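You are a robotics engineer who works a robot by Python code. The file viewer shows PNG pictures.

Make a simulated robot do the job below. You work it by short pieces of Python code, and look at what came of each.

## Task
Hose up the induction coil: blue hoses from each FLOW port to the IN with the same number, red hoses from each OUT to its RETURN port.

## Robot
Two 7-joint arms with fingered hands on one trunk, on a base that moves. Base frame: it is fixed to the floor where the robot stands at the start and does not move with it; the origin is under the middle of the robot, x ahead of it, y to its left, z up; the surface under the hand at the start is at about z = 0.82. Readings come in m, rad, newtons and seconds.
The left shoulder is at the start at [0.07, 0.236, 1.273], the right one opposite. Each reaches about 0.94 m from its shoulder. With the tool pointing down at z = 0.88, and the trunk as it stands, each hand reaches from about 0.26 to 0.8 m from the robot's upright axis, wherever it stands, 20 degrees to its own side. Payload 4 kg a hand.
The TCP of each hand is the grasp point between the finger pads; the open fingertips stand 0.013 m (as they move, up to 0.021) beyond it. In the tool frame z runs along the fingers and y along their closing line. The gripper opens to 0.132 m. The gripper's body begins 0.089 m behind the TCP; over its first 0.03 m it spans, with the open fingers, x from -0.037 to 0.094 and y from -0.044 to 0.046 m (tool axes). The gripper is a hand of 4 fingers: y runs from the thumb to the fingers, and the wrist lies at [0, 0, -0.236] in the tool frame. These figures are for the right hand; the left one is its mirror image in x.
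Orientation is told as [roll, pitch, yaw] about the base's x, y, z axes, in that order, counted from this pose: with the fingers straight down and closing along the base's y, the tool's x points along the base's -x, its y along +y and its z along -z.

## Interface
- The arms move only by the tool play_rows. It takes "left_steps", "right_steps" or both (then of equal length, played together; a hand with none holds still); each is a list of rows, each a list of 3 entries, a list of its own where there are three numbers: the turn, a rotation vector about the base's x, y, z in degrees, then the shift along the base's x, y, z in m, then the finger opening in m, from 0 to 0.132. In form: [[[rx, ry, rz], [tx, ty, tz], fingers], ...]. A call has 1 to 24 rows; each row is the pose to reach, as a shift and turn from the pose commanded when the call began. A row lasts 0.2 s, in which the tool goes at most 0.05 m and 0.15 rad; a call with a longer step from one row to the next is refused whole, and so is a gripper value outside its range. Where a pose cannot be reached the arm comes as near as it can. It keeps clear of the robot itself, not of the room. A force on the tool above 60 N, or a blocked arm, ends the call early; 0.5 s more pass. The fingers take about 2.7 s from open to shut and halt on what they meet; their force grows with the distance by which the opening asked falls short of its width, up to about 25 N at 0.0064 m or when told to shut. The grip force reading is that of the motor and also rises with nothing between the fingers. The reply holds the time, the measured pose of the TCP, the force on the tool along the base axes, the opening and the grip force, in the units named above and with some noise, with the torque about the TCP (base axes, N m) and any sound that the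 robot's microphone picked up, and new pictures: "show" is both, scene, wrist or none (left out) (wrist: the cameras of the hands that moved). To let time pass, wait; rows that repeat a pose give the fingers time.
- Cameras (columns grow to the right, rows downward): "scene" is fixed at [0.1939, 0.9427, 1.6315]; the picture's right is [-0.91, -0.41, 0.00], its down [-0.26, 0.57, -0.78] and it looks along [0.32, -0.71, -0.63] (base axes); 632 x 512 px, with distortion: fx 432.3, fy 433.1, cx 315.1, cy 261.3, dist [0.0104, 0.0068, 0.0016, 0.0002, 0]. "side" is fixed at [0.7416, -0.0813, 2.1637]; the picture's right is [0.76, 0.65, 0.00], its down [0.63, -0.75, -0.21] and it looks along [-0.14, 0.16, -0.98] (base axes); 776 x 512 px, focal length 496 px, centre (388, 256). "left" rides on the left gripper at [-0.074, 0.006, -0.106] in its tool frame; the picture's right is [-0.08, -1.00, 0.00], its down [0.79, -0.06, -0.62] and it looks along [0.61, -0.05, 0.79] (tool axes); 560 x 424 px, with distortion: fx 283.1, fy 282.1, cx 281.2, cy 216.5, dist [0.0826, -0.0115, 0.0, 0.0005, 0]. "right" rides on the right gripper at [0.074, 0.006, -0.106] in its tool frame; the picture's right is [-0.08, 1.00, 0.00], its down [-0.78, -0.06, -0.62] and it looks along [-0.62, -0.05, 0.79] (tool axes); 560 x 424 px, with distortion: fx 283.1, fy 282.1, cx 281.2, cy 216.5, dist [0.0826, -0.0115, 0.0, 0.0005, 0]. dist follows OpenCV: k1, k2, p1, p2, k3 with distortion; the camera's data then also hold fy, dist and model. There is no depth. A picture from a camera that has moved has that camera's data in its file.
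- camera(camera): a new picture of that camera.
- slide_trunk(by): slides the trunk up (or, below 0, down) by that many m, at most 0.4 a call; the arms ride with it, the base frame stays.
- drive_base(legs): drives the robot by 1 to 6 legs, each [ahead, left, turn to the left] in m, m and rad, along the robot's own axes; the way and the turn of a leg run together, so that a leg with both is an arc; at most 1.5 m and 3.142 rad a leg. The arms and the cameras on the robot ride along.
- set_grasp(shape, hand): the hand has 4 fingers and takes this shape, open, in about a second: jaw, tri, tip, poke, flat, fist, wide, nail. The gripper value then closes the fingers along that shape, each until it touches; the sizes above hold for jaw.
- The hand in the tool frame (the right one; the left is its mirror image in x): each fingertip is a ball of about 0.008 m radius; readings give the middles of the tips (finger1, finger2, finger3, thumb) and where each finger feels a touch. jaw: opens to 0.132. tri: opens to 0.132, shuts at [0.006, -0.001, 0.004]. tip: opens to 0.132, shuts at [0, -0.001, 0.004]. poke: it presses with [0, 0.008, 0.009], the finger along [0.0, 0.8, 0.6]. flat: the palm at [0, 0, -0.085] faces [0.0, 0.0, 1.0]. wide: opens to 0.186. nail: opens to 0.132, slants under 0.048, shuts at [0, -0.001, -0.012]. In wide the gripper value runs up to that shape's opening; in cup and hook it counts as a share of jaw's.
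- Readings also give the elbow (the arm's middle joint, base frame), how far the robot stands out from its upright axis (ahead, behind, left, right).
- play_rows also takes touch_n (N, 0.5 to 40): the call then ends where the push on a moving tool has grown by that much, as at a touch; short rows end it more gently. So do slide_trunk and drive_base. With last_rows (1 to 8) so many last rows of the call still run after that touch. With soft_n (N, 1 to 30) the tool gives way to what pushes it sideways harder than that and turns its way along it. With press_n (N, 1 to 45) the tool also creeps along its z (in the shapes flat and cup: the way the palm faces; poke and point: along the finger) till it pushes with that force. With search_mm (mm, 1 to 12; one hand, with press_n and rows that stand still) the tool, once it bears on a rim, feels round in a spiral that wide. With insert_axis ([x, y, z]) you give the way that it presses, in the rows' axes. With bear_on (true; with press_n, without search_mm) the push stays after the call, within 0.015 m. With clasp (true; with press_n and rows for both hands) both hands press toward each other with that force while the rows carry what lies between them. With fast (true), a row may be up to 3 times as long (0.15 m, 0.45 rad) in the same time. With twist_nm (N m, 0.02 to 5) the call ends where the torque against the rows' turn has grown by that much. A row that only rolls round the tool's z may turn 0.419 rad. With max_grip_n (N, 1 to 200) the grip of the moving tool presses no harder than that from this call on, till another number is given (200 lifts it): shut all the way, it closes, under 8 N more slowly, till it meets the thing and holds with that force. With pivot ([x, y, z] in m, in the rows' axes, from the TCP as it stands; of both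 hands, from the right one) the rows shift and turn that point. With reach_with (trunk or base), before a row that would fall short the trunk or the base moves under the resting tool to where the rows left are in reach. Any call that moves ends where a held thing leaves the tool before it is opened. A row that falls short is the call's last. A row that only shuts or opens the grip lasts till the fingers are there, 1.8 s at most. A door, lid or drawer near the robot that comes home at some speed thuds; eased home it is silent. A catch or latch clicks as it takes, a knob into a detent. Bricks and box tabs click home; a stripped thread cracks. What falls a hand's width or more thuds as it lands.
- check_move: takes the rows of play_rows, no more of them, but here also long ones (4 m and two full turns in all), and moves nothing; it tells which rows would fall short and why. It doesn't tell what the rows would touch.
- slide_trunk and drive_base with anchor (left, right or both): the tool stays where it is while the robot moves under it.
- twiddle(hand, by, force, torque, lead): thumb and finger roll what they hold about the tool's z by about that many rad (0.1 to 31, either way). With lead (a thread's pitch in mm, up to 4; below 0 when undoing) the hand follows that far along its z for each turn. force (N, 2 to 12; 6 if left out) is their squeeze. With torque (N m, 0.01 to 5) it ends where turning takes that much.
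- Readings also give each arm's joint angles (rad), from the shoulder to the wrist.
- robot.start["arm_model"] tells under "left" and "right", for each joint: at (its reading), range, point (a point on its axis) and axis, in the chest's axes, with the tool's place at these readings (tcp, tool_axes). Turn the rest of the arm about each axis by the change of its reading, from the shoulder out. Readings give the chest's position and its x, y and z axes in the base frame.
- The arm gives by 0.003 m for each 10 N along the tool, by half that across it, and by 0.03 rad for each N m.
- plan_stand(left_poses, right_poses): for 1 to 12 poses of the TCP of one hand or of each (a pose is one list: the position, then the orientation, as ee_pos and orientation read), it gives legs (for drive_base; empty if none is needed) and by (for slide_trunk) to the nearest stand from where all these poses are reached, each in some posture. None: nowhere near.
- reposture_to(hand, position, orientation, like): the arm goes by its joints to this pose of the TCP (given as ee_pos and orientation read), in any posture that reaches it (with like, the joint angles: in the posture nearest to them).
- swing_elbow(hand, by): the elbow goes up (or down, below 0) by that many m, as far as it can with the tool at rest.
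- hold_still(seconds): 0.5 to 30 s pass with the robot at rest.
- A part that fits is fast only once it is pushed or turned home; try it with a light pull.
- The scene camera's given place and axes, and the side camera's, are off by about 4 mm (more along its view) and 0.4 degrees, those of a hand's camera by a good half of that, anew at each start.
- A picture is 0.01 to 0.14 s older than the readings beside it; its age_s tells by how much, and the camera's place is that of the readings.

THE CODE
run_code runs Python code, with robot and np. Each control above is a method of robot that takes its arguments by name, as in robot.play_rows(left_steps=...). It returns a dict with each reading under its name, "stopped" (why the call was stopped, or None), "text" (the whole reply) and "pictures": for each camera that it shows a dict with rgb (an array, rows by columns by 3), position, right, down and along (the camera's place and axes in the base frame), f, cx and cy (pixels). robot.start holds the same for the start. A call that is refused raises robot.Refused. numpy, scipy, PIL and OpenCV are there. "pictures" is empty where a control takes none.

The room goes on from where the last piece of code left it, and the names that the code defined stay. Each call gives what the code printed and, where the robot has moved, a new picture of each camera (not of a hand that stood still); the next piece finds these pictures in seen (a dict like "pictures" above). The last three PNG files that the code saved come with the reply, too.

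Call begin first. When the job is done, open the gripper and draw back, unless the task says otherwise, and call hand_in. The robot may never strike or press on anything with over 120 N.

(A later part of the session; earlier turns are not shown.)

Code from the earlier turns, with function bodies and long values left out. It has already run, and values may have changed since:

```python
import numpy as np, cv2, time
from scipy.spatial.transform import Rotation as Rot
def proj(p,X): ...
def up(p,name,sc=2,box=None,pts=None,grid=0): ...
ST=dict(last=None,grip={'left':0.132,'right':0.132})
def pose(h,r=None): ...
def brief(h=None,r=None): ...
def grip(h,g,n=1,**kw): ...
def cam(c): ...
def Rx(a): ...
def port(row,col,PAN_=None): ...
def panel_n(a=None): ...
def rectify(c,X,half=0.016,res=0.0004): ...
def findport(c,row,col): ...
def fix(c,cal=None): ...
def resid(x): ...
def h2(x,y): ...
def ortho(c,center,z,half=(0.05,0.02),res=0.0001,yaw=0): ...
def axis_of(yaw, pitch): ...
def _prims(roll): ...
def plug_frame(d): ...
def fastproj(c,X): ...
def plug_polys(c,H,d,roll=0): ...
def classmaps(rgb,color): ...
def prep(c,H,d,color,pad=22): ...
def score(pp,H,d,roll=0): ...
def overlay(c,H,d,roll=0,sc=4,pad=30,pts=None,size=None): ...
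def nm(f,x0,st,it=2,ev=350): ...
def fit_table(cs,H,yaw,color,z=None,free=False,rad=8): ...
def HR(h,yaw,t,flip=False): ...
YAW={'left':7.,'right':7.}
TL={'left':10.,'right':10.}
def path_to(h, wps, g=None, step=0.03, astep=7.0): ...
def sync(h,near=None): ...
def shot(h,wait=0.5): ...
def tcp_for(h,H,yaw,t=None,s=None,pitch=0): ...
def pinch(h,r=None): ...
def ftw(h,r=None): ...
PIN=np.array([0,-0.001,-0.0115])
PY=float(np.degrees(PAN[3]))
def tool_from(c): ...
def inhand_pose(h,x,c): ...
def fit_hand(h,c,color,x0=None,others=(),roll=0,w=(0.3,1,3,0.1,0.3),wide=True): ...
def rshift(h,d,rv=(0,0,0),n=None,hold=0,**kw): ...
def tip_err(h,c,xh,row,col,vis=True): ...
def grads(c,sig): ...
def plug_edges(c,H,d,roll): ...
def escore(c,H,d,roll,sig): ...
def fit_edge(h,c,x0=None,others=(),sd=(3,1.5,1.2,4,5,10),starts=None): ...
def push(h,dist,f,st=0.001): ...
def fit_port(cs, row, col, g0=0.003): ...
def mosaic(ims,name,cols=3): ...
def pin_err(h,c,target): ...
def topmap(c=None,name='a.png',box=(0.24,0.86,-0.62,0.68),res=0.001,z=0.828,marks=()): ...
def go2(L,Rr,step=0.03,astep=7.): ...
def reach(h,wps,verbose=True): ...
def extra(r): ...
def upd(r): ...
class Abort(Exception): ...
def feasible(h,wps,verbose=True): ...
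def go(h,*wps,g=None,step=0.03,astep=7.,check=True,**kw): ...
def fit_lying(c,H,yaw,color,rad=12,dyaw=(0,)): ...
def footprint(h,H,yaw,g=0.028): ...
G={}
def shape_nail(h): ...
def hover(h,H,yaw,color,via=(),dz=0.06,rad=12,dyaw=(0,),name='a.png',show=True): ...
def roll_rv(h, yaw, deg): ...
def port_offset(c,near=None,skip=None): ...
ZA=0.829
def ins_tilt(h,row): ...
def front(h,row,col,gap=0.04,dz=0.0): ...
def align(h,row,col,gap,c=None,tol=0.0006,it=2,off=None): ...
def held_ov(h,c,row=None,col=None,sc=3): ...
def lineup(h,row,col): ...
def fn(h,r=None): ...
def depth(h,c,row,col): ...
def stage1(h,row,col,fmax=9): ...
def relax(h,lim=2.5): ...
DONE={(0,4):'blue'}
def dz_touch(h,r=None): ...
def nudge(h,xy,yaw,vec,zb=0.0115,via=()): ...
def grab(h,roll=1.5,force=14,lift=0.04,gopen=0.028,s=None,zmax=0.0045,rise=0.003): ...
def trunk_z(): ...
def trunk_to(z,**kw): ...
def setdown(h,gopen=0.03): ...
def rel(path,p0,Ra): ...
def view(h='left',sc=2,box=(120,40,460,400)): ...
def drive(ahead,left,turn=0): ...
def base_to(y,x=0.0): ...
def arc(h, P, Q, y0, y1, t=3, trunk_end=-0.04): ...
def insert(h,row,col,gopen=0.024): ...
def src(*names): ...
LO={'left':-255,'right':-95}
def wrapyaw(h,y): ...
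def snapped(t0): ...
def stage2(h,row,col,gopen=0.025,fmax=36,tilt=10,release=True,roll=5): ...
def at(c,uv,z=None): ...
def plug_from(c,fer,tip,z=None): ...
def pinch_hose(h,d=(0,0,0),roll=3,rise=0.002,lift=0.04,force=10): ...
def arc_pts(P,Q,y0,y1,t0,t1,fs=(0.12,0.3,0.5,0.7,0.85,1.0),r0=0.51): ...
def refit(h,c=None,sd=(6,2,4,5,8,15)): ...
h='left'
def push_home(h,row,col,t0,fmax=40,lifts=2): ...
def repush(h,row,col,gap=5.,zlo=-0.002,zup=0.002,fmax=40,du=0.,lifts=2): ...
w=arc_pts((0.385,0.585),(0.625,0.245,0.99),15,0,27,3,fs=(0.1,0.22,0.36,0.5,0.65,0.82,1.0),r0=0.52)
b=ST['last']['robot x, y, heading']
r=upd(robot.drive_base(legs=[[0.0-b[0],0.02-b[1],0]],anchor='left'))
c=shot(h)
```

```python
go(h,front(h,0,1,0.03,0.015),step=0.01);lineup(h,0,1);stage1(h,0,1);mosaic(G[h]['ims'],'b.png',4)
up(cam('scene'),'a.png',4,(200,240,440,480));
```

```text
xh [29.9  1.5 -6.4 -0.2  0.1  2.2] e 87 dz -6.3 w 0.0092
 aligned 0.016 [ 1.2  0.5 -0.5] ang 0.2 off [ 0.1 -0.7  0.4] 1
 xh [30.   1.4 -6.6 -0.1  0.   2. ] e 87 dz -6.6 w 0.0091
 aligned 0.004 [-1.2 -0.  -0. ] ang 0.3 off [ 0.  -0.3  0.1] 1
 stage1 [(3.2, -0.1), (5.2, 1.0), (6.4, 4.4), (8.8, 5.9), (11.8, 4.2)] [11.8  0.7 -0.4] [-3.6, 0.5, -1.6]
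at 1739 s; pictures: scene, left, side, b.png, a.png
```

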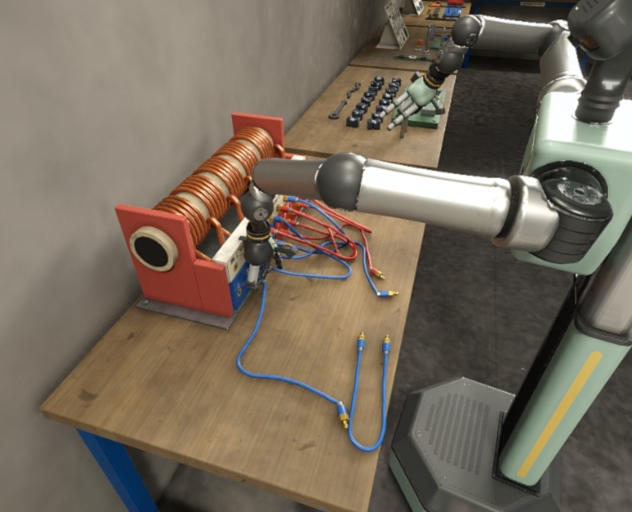

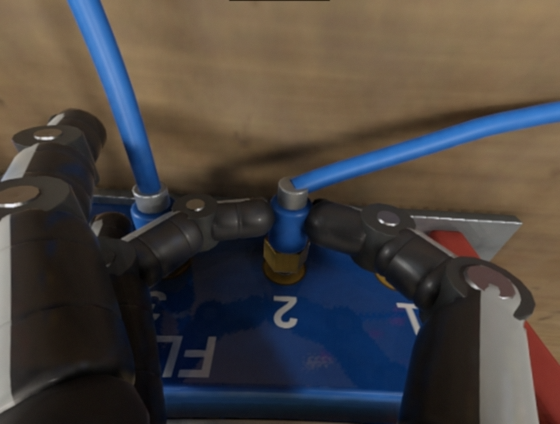

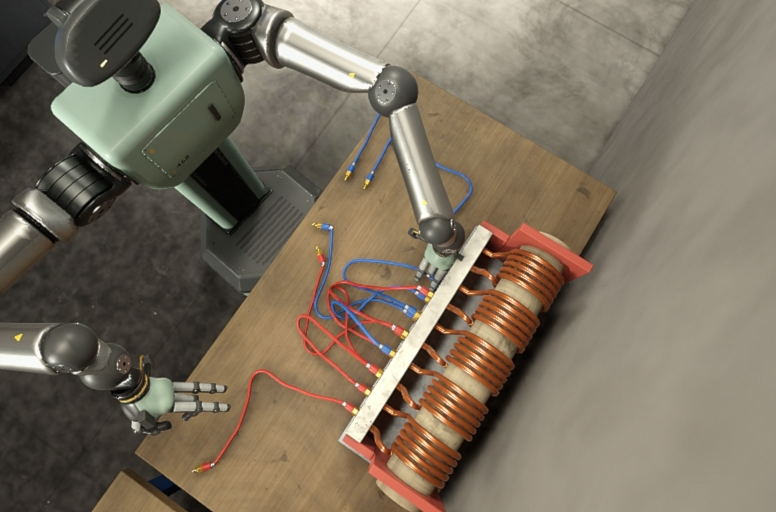

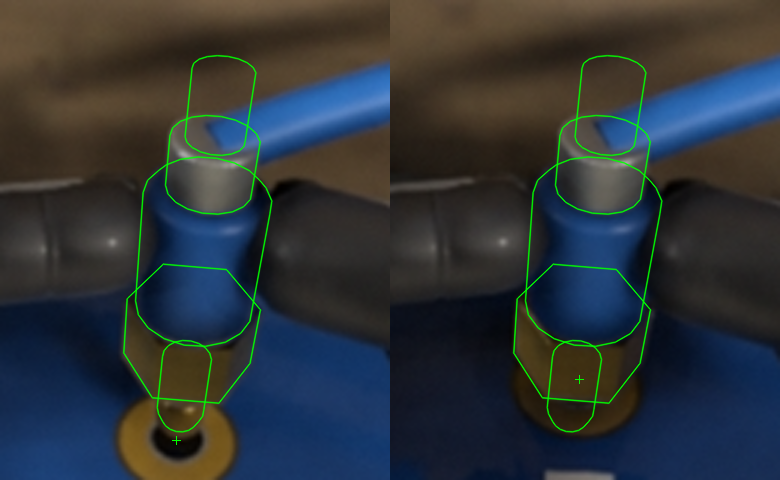

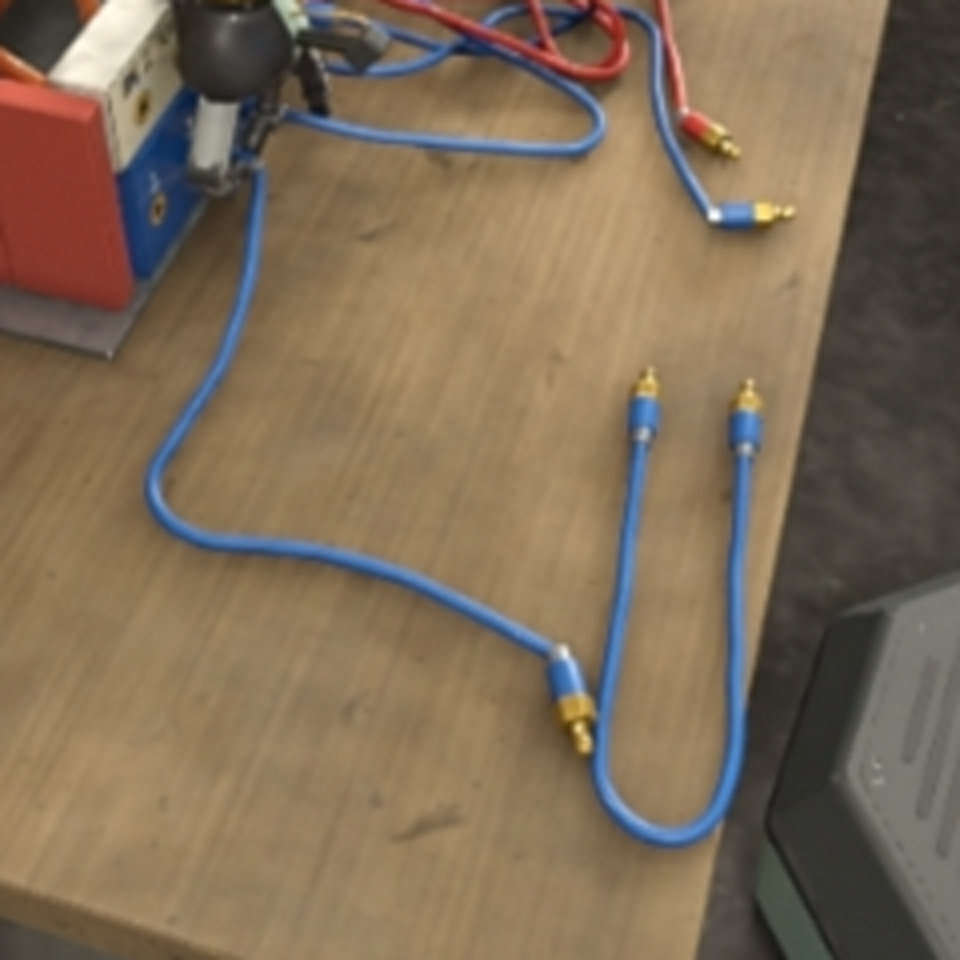

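```python
code='''
def stage2b(h,row,col,back=0.088,gopen=0.025,tilt=10,roll=5,fmax=36,release=True):
    n,u=panel_n();X=port(row,col)+G[h].get('off',0);t0=ST['last']['clock'];ims=[]
    if release:
        relax(h);r=grip(h,gopen,2);extra(r);rshift(h,[0,0,0.018],n=3)
    c=shot(h,0);p,R=tool_from(c);Rw=Rot.from_rotvec(roll_rv(h,PY,roll),degrees=True).as_matrix()@HR(h,PY,tilt)
    r=rshift(h,X-n*back+[0,0,0.024]-Rw@PIN-p,np.degrees(Rot.from_matrix(Rw@R.T).as_rotvec()),n=6);extra(r);YAW[h],TL[h]=PY,tilt
    c=shot(h);o=fit_port([c],row,col)[0];print(' released: gap,yaw,pitch',np.round(o[0][:3],1));ims.append(overlay(c,*o[1],roll=o[0][3],sc=3,size=(130,160)))
    if not(o[0][0]<11.5 and abs(o[0][1])<8 and abs(o[0][2])<8):
        mosaic(ims,'b.png',4);raise Abort('plug not standing in the port')
    r=grip(h,0.002,2,max_grip_n=22);c=shot(h,0);p,R=tool_from(c)
    rshift(h,X-n*back+[0,0,0.002]-(p+R@PIN),n=4);rshift(h,n*(back-0.062),n=6,hold=1)
    c=shot(h,0);p,R=tool_from(c);rshift(h,X-n*0.061+[0,0,0.002]-(p+R@PIN),n=1,hold=1);ims.append(up(shot(h,0),None,3,(215,150,345,310)))
    c=push_home(h,row,col,t0,fmax,2);ims.append(up(c,None,3,(215,150,345,310)))
    relax(h,6);r=rshift(h,-n*0.008+[0,0,0.012],n=3);extra(r);grip(h,0.022,1)
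    c=shot(h);o=fit_port([c],row,col)[0];print(' after: snap',snapped(t0),'gap,yaw,pitch',np.round(o[0][:3],1));ims.append(up(c,None,3,(215,150,345,310)));mosaic(ims,'b.png',4)
    if not snapped(t0): raise Abort('no snap')
    DONE[(row,col)]=G[h]['color'];r=rshift(h,-n*0.01+[0,0,0.02]+u*(0.02 if row==0 else 0)*0);sync(h)
'''
open('lib24.py','w').write(code);exec(code)
print(panel_n());stage2b(h,0,1);brief(h)
```

```text
(array([0.9929, 0.1187, 0.    ]), array([ 0.1187, -0.9929,  0.    ]))
 released: gap,yaw,pitch [-1.1  0.8  5.4]
  > heard: snap
 push ['s56.0 u0.4 z2.5 F0/0.2/-0.1', 's55.5 u0.3 z1.8 F8/-0.8/0.8', 's54.2 u0.9 z2.4 F18/-0.5/1.6', 's51.8 u1.0 z3.6 F18/-1.9/1.8', 's51.1 u0.5 z3.8 F18/-1.7/0.0', 's47.2 u-0.4 z3.5 F15/-1.2/1.0']
 after: snap True gap,yaw,pitch [-2.7  1.1  1.2]
left p [0.644, 0.2154, 0.8971] o [   5.3    9.9 -172.1] F [0.5, 1.6, 0.2] T [-0.01, 0.04, -0.01] w 0.0212 gf 0.1 q [ 1.78  0.55 -2.05  1.47 -1.05  0.1   1.07]
at 1762 s; pictures: scene, left, side, b.png
```

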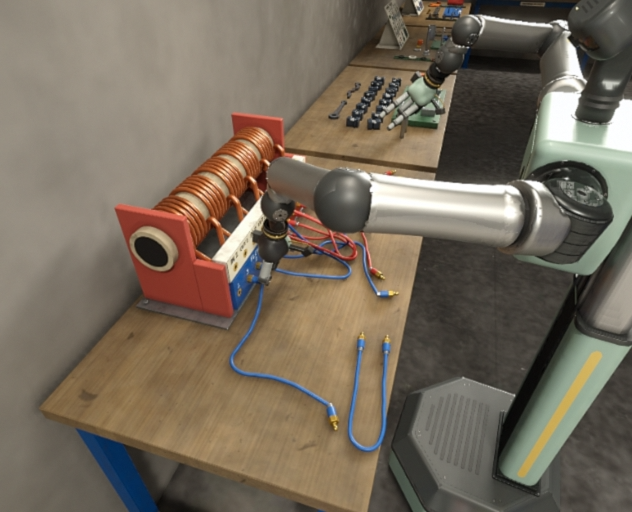

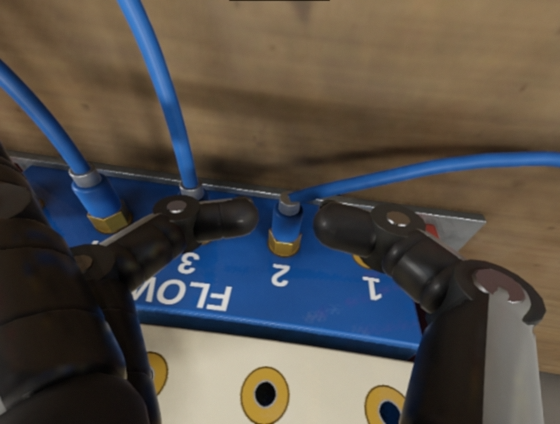

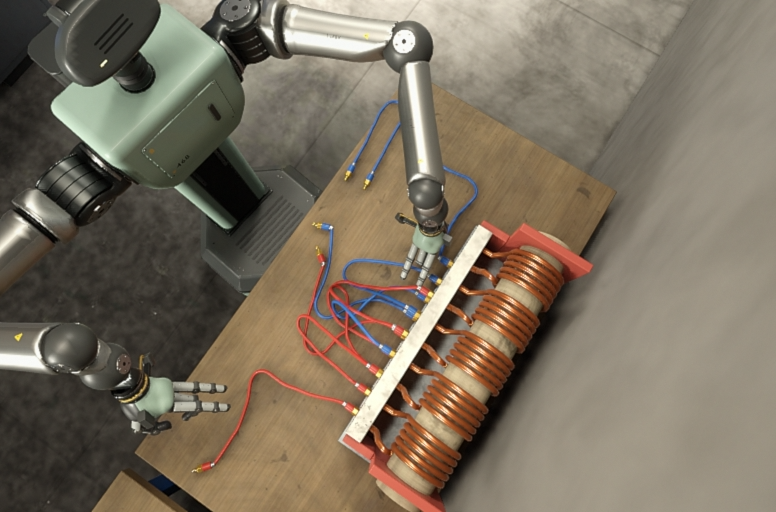

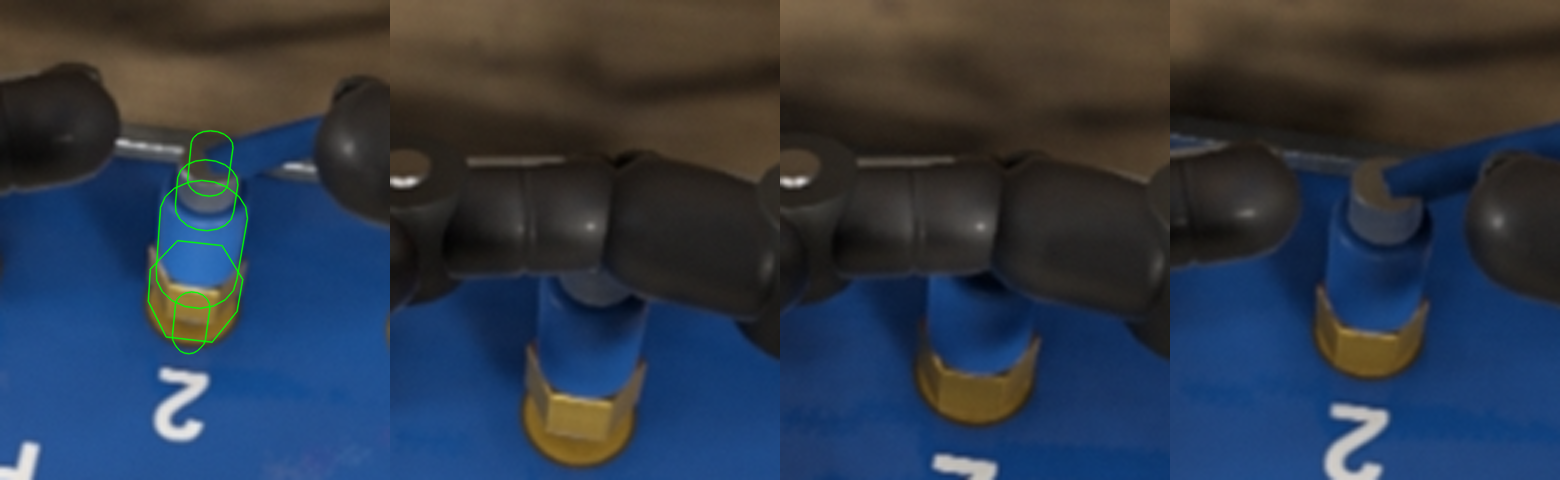

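```python
go(h,([0.62,0.26,0.93],7,10),([0.60,0.28,1.02],7,10),([0.52,0.14,1.08],7,15))
topmap(None,'a.png',box=(0.22,0.76,0.15,0.7),res=0.0005);
```

```text
at 1766 s; pictures: scene, left, side, a.png
```

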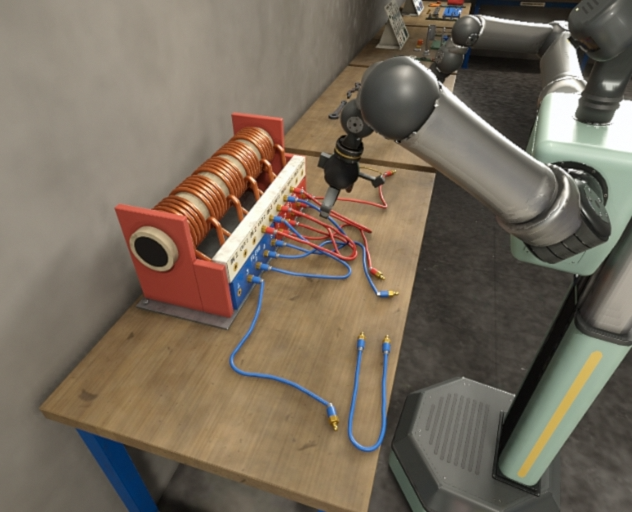

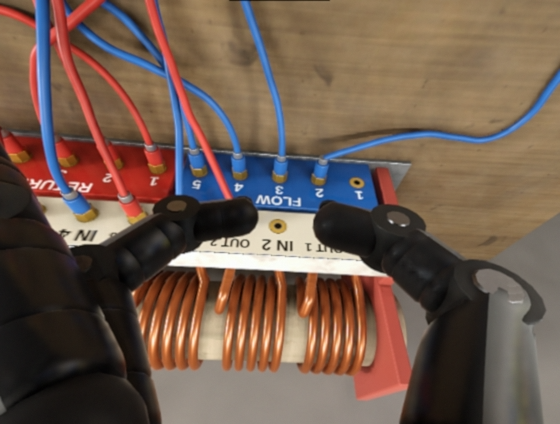

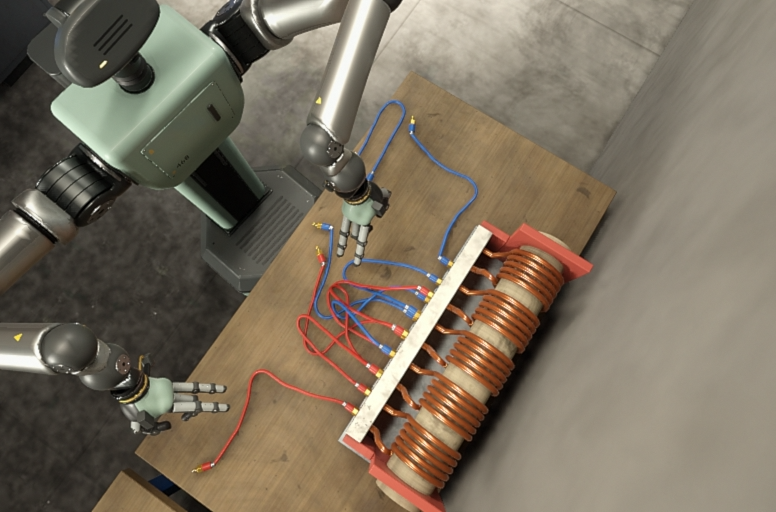

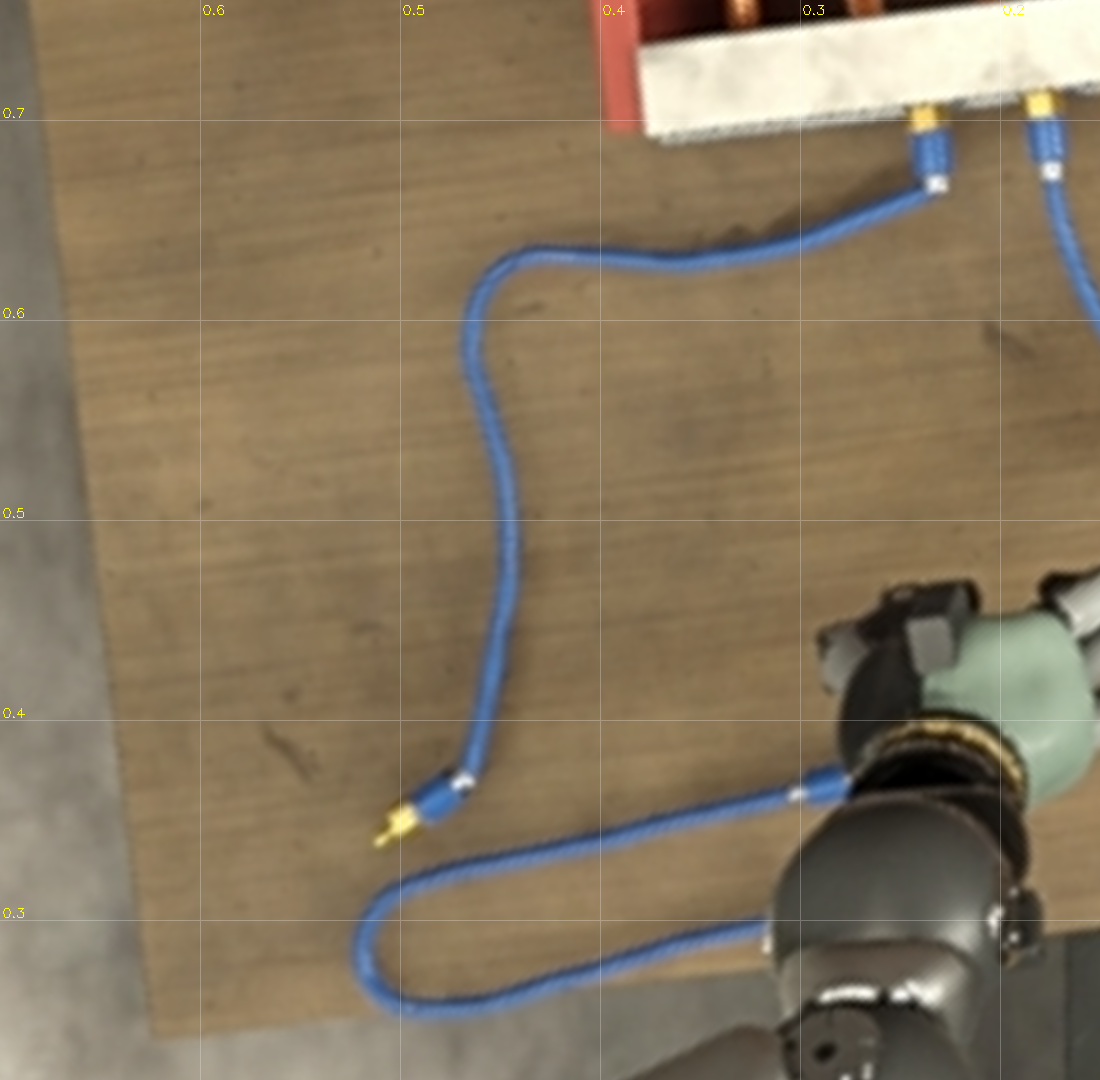

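```python
trunk_to(0.04);sync(h);sync('right')
P=np.array([0.46,0.448,ZA]);yw=-7;p=P-HR(h,yw,3)@PIN
go(h,([0.50,0.35,1.0],0,8),([p[0],p[1],0.93],yw,3),(p+[0,0,0.05],yw,3),g=0.028)
c=shot(h);R=HR(h,yw,3)
pts=np.array([p+R@np.array(q) for q in [[0,0,-.012],[0,.022,-.012],[0,.05,-.012],[0,-.023,-.012],[0,-.052,-.012],[.023,.102,-.012],[-.023,.102,-.012]]])
up(c,'a.png',2,pts=proj(c,pts));brief(h)
```

```text
left p [0.4592, 0.4469, 0.8687] o [ -0.1   3.1 173. ] F [0.1, -1.2, -0.3] T [-0.01, 0.01, 0.01] w 0.0273 gf 0.2 q [ 1.73  1.2  -2.19  1.8  -1.05 -0.07  0.44]
at 1772 s; pictures: scene, right, left, side, a.png
```

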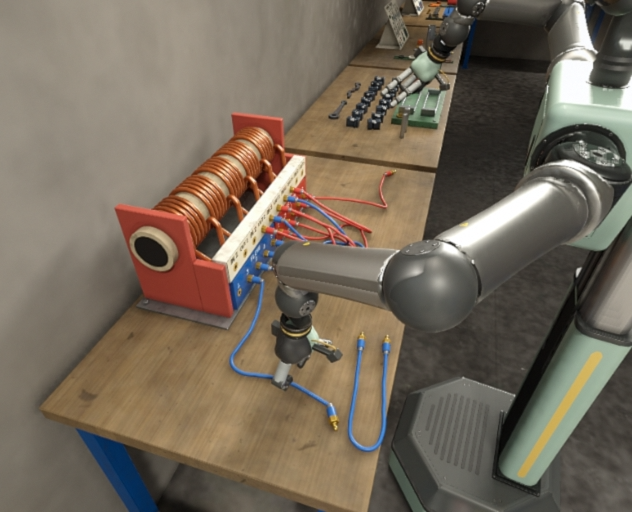

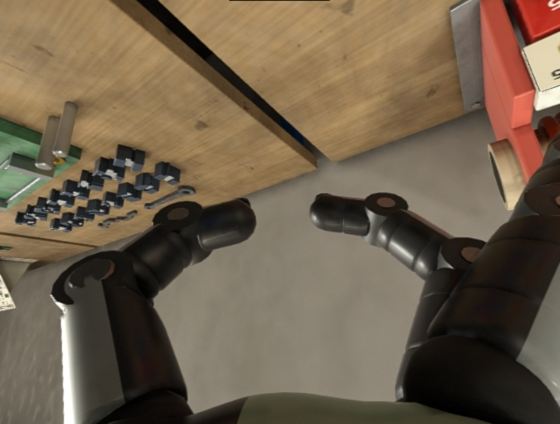

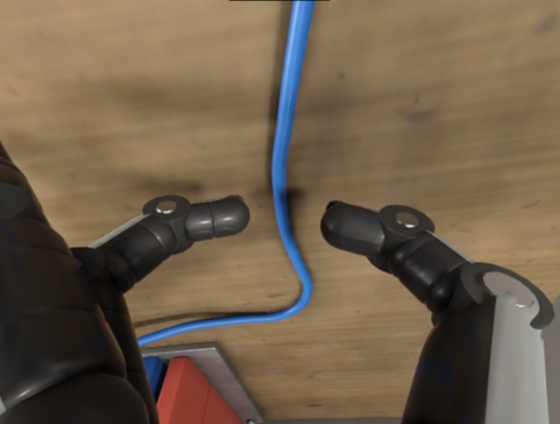

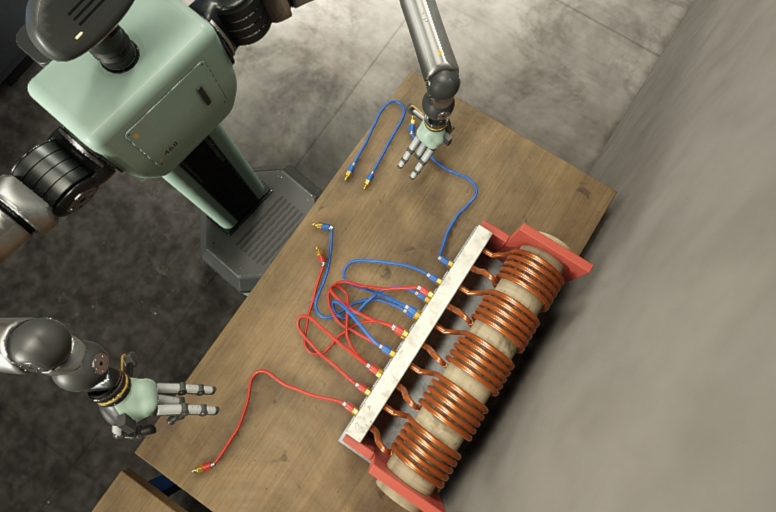

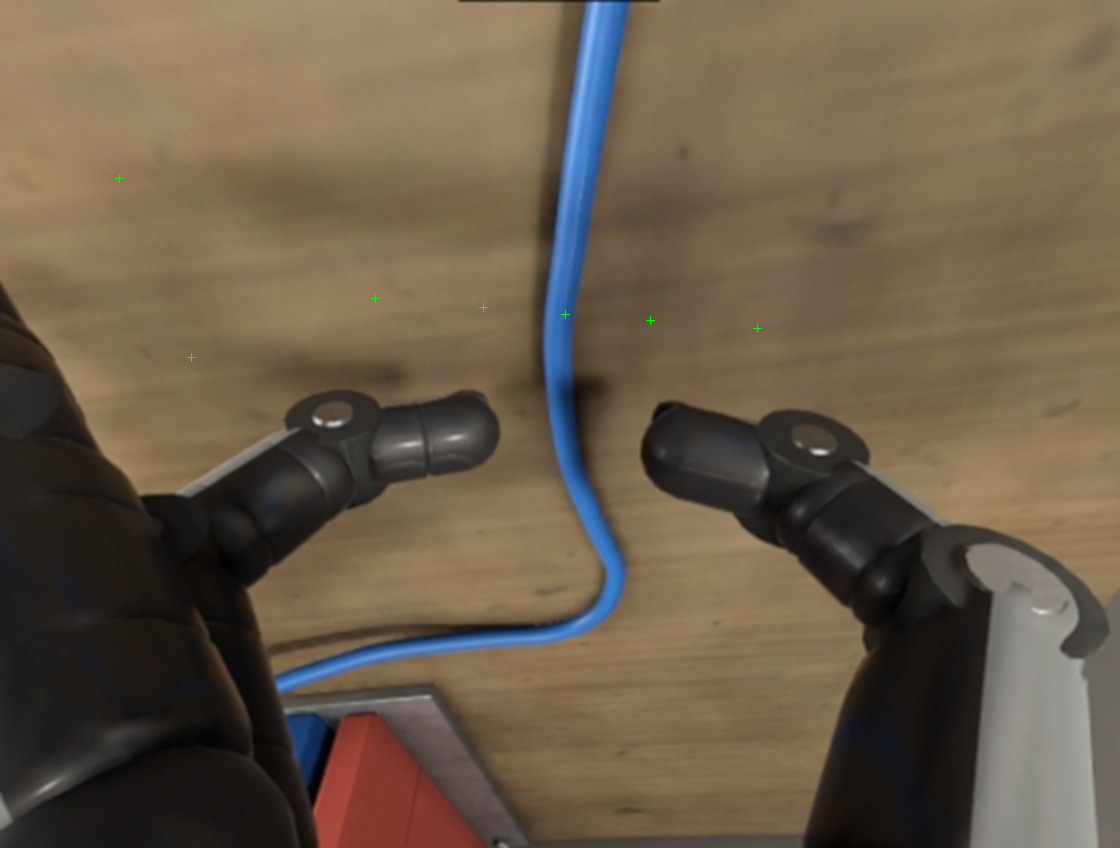

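```python
pinch_hose(h,(0,-0.0015,0),roll=2.5,rise=0.001,lift=0.012);sync(h);z=pose(h)[0][2]
go(h,([0.53,0.485,z],-25,3),step=0.008,astep=3)
rshift(h,[0,0,-0.006]);grip(h,0.028,1);rshift(h,[0,0,0.08],n=5)
go(h,([0.55,0.36,1.0],20,8))
up(cam('scene'),'b.png',4,(200,240,440,480));topmap(None,'a.png',box=(0.22,0.76,0.15,0.7),res=0.0006);
```

```text
down 1.1 [1.0, 0.2, 0.2] [None, None, None, [-0.0019, -0.0238, -0.0032]]
 shut 0.002 None
 lifted 0.0011 [0.4, 0.3, 0.0] None
at 1788 s; pictures: scene, left, side, b.png, a.png
```

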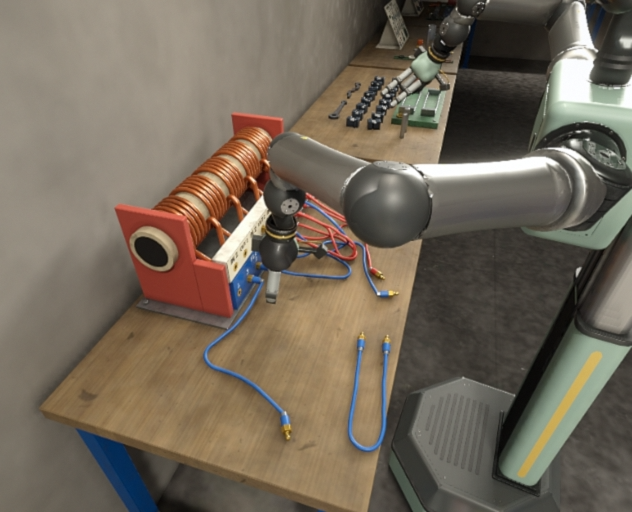

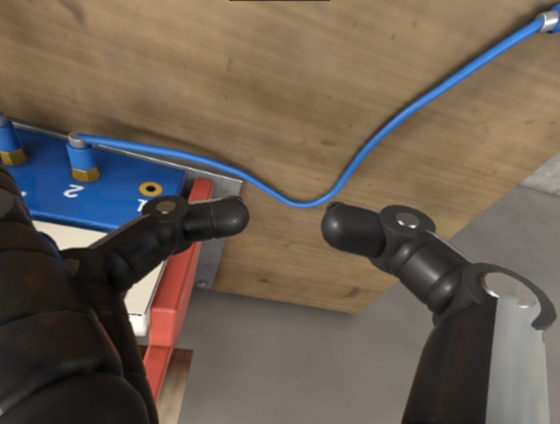

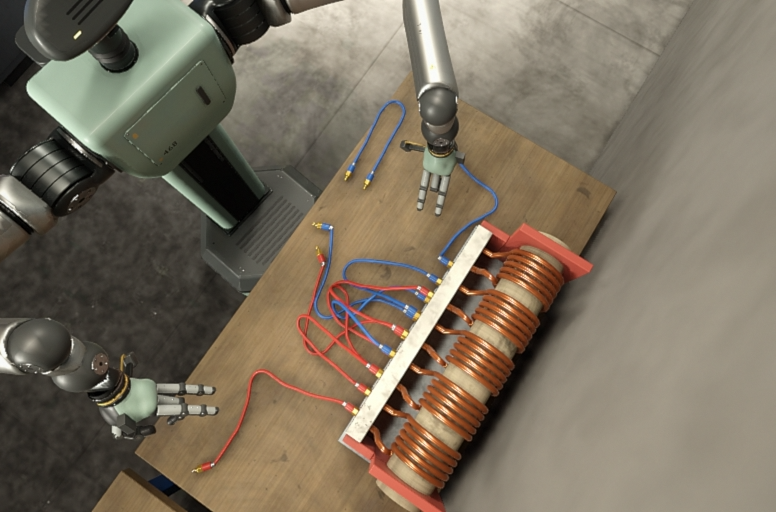

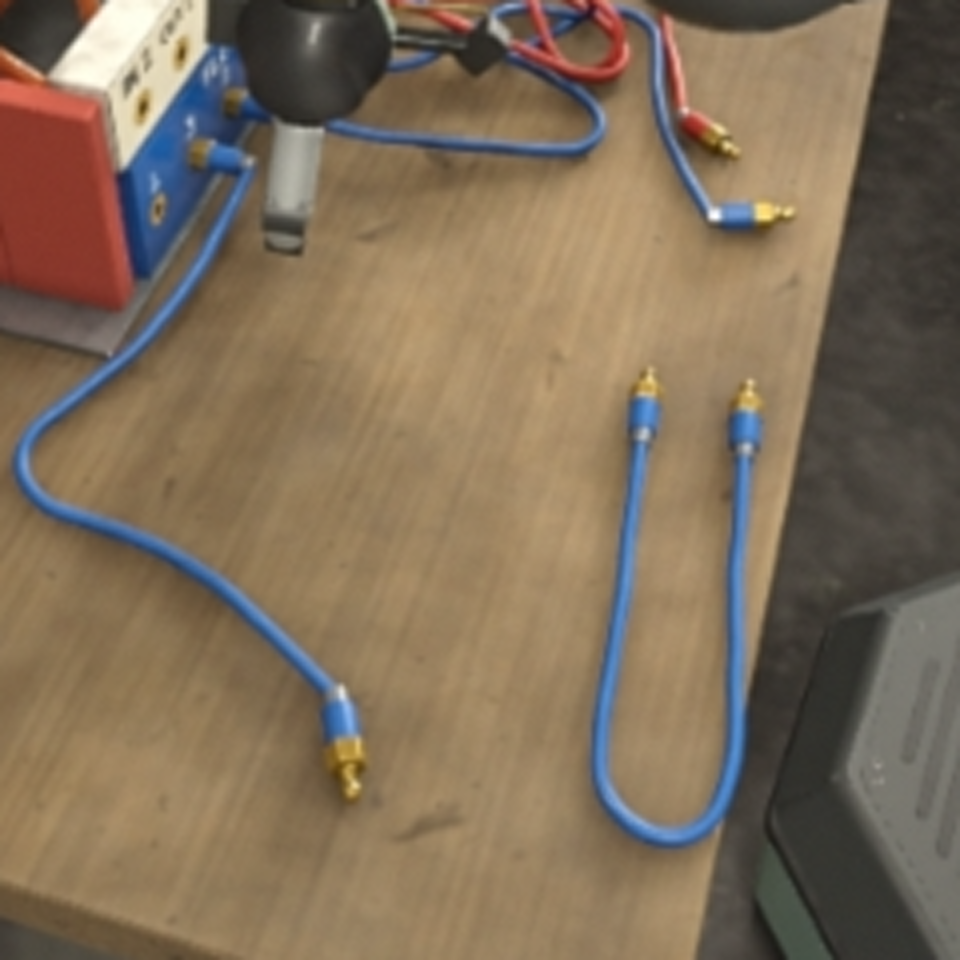

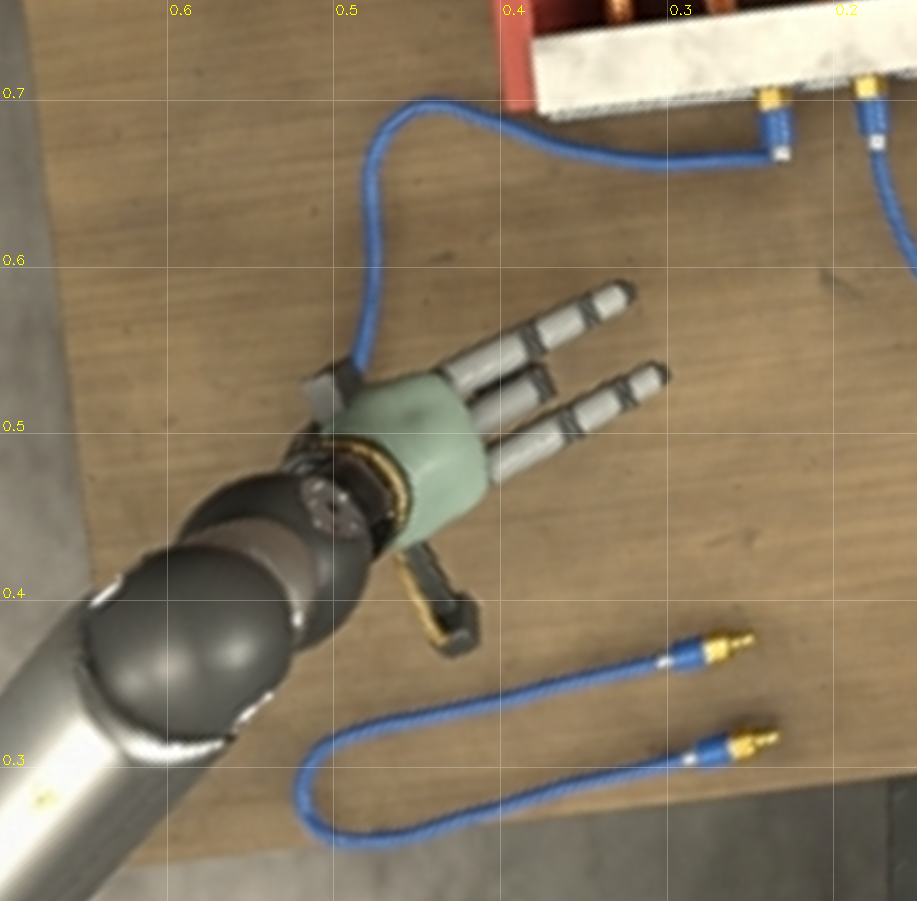

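```python
c=cam('scene');Hr,yr=plug_from(c,(290.5,431),(295.5,457));H0,y0=plug_from(c,(283.7,413),(288,438));H0=H0-Hr+np.array([0.3948,0.5804,ZA]);y0=y0-yr+128.6;print(H0,y0)
trunk_to(0.06);base_to(0.08,-0.02);LO['left']=-215
p=tcp_for(h,H0,y0);go(h,([0.48,0.47,0.96],70,5),([p[0],p[1],0.92],y0,3))
f=hover(h,H0[:2],y0,'blue');brief(h)
```

```text
[0.4253 0.5519 0.829 ] 127.91520622688628
base [-0.0203, 0.0828, -0.002]
hover [0.4269 0.5516 0.8292] yaw 125.4 pitch 1.2 roll -11.9 v 1243 e 85
left p [0.444, 0.5297, 0.8778] o [  0.    2.8 -52. ] F [-0.1, 0.8, -0.1] T [0.01, 0.03, 0.04] w 0.0287 gf 0.1 q [ 1.56  1.14 -2.03  1.65 -1.15 -0.06  2.74]
at 1796 s; pictures: scene, right, left, side, a.png
```

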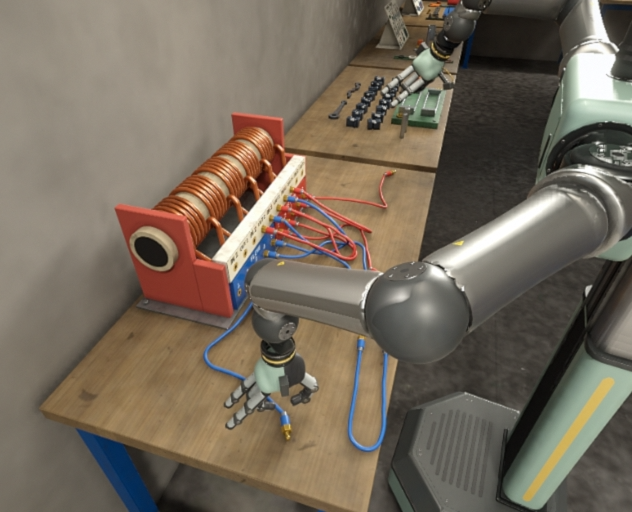

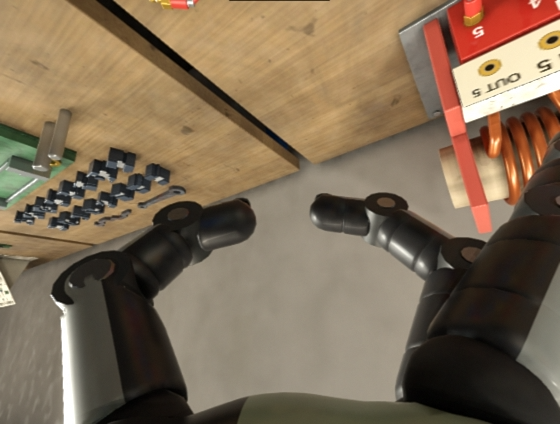

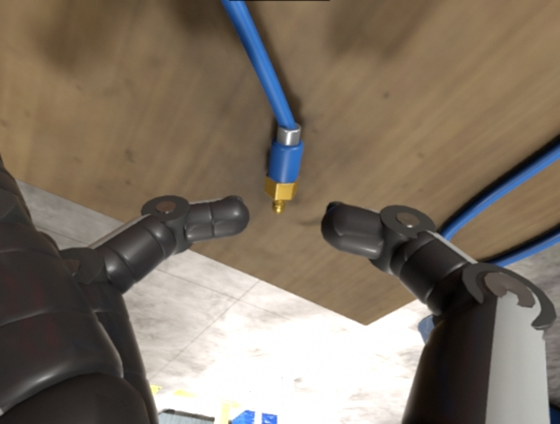

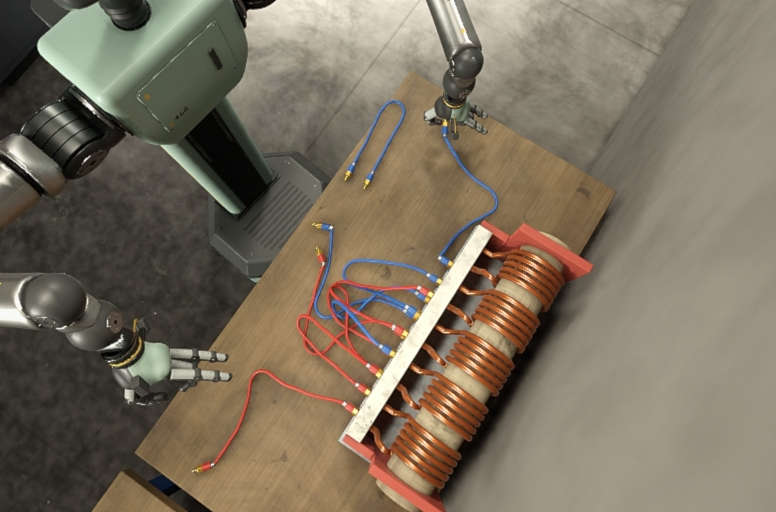

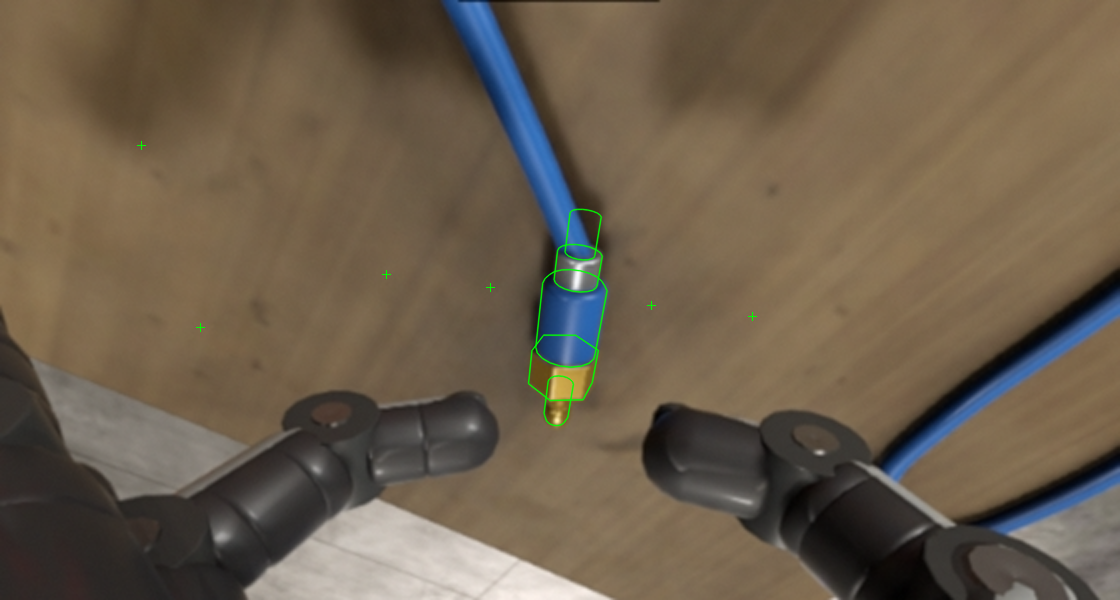

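```python
grab(h);brief(h);LO['left']=-255
go(h,([0.45,0.49,0.93],105,5),([0.44,0.37,1.02],60,12),([0.42,0.24,1.07],20,18),([0.44,0.16,1.08],7,18),step=0.015,astep=5);refit(h)
base_to(0.0,0.0) if False else None
go(h,([0.56,0.165,1.06],7,5),step=0.012);refit(h)
topmap(None,'a.png',box=(0.24,0.8,-0.1,0.72),res=0.0007);
```

```text
down: ball height -0.4 mm [0.4, -1.2, 4.1] [None, None, None, [-0.002, -0.0222, -0.003]]
 open: xh [29.7 -0.5 -4.   0.1 -1.3 -9.1] e 105 True
 shut 0.0146 [-0.3, -0.4, 2.0] ([0.0, 0.0079, -0.0094], [0.0001, -0.0102, -0.0089])
 xh [29.   1.1 -5.9 -0.3  0.1 -1.6] e 112 dz -5.9 w 0.0107
left p [0.4445, 0.5305, 0.8618] o [  1.5   3.4 -54.1] F [-0.6, 1.1, -0.6] T [0.02, 0.02, 0.01] w 0.0107 gf 13.8 q [ 1.53  1.12 -2.04  1.65 -1.11 -0.11  2.72]
 xh [28.9  1.5 -6.1 -0.2 -0.2 -3.4] e 132 dz -6.0 w 0.0102
 xh [28.6  1.1 -6.1 -0.2  0.4  1.6] e 120 dz -6.0 w 0.0102
at 1825 s; pictures: scene, left, side, b.png, a.png
```

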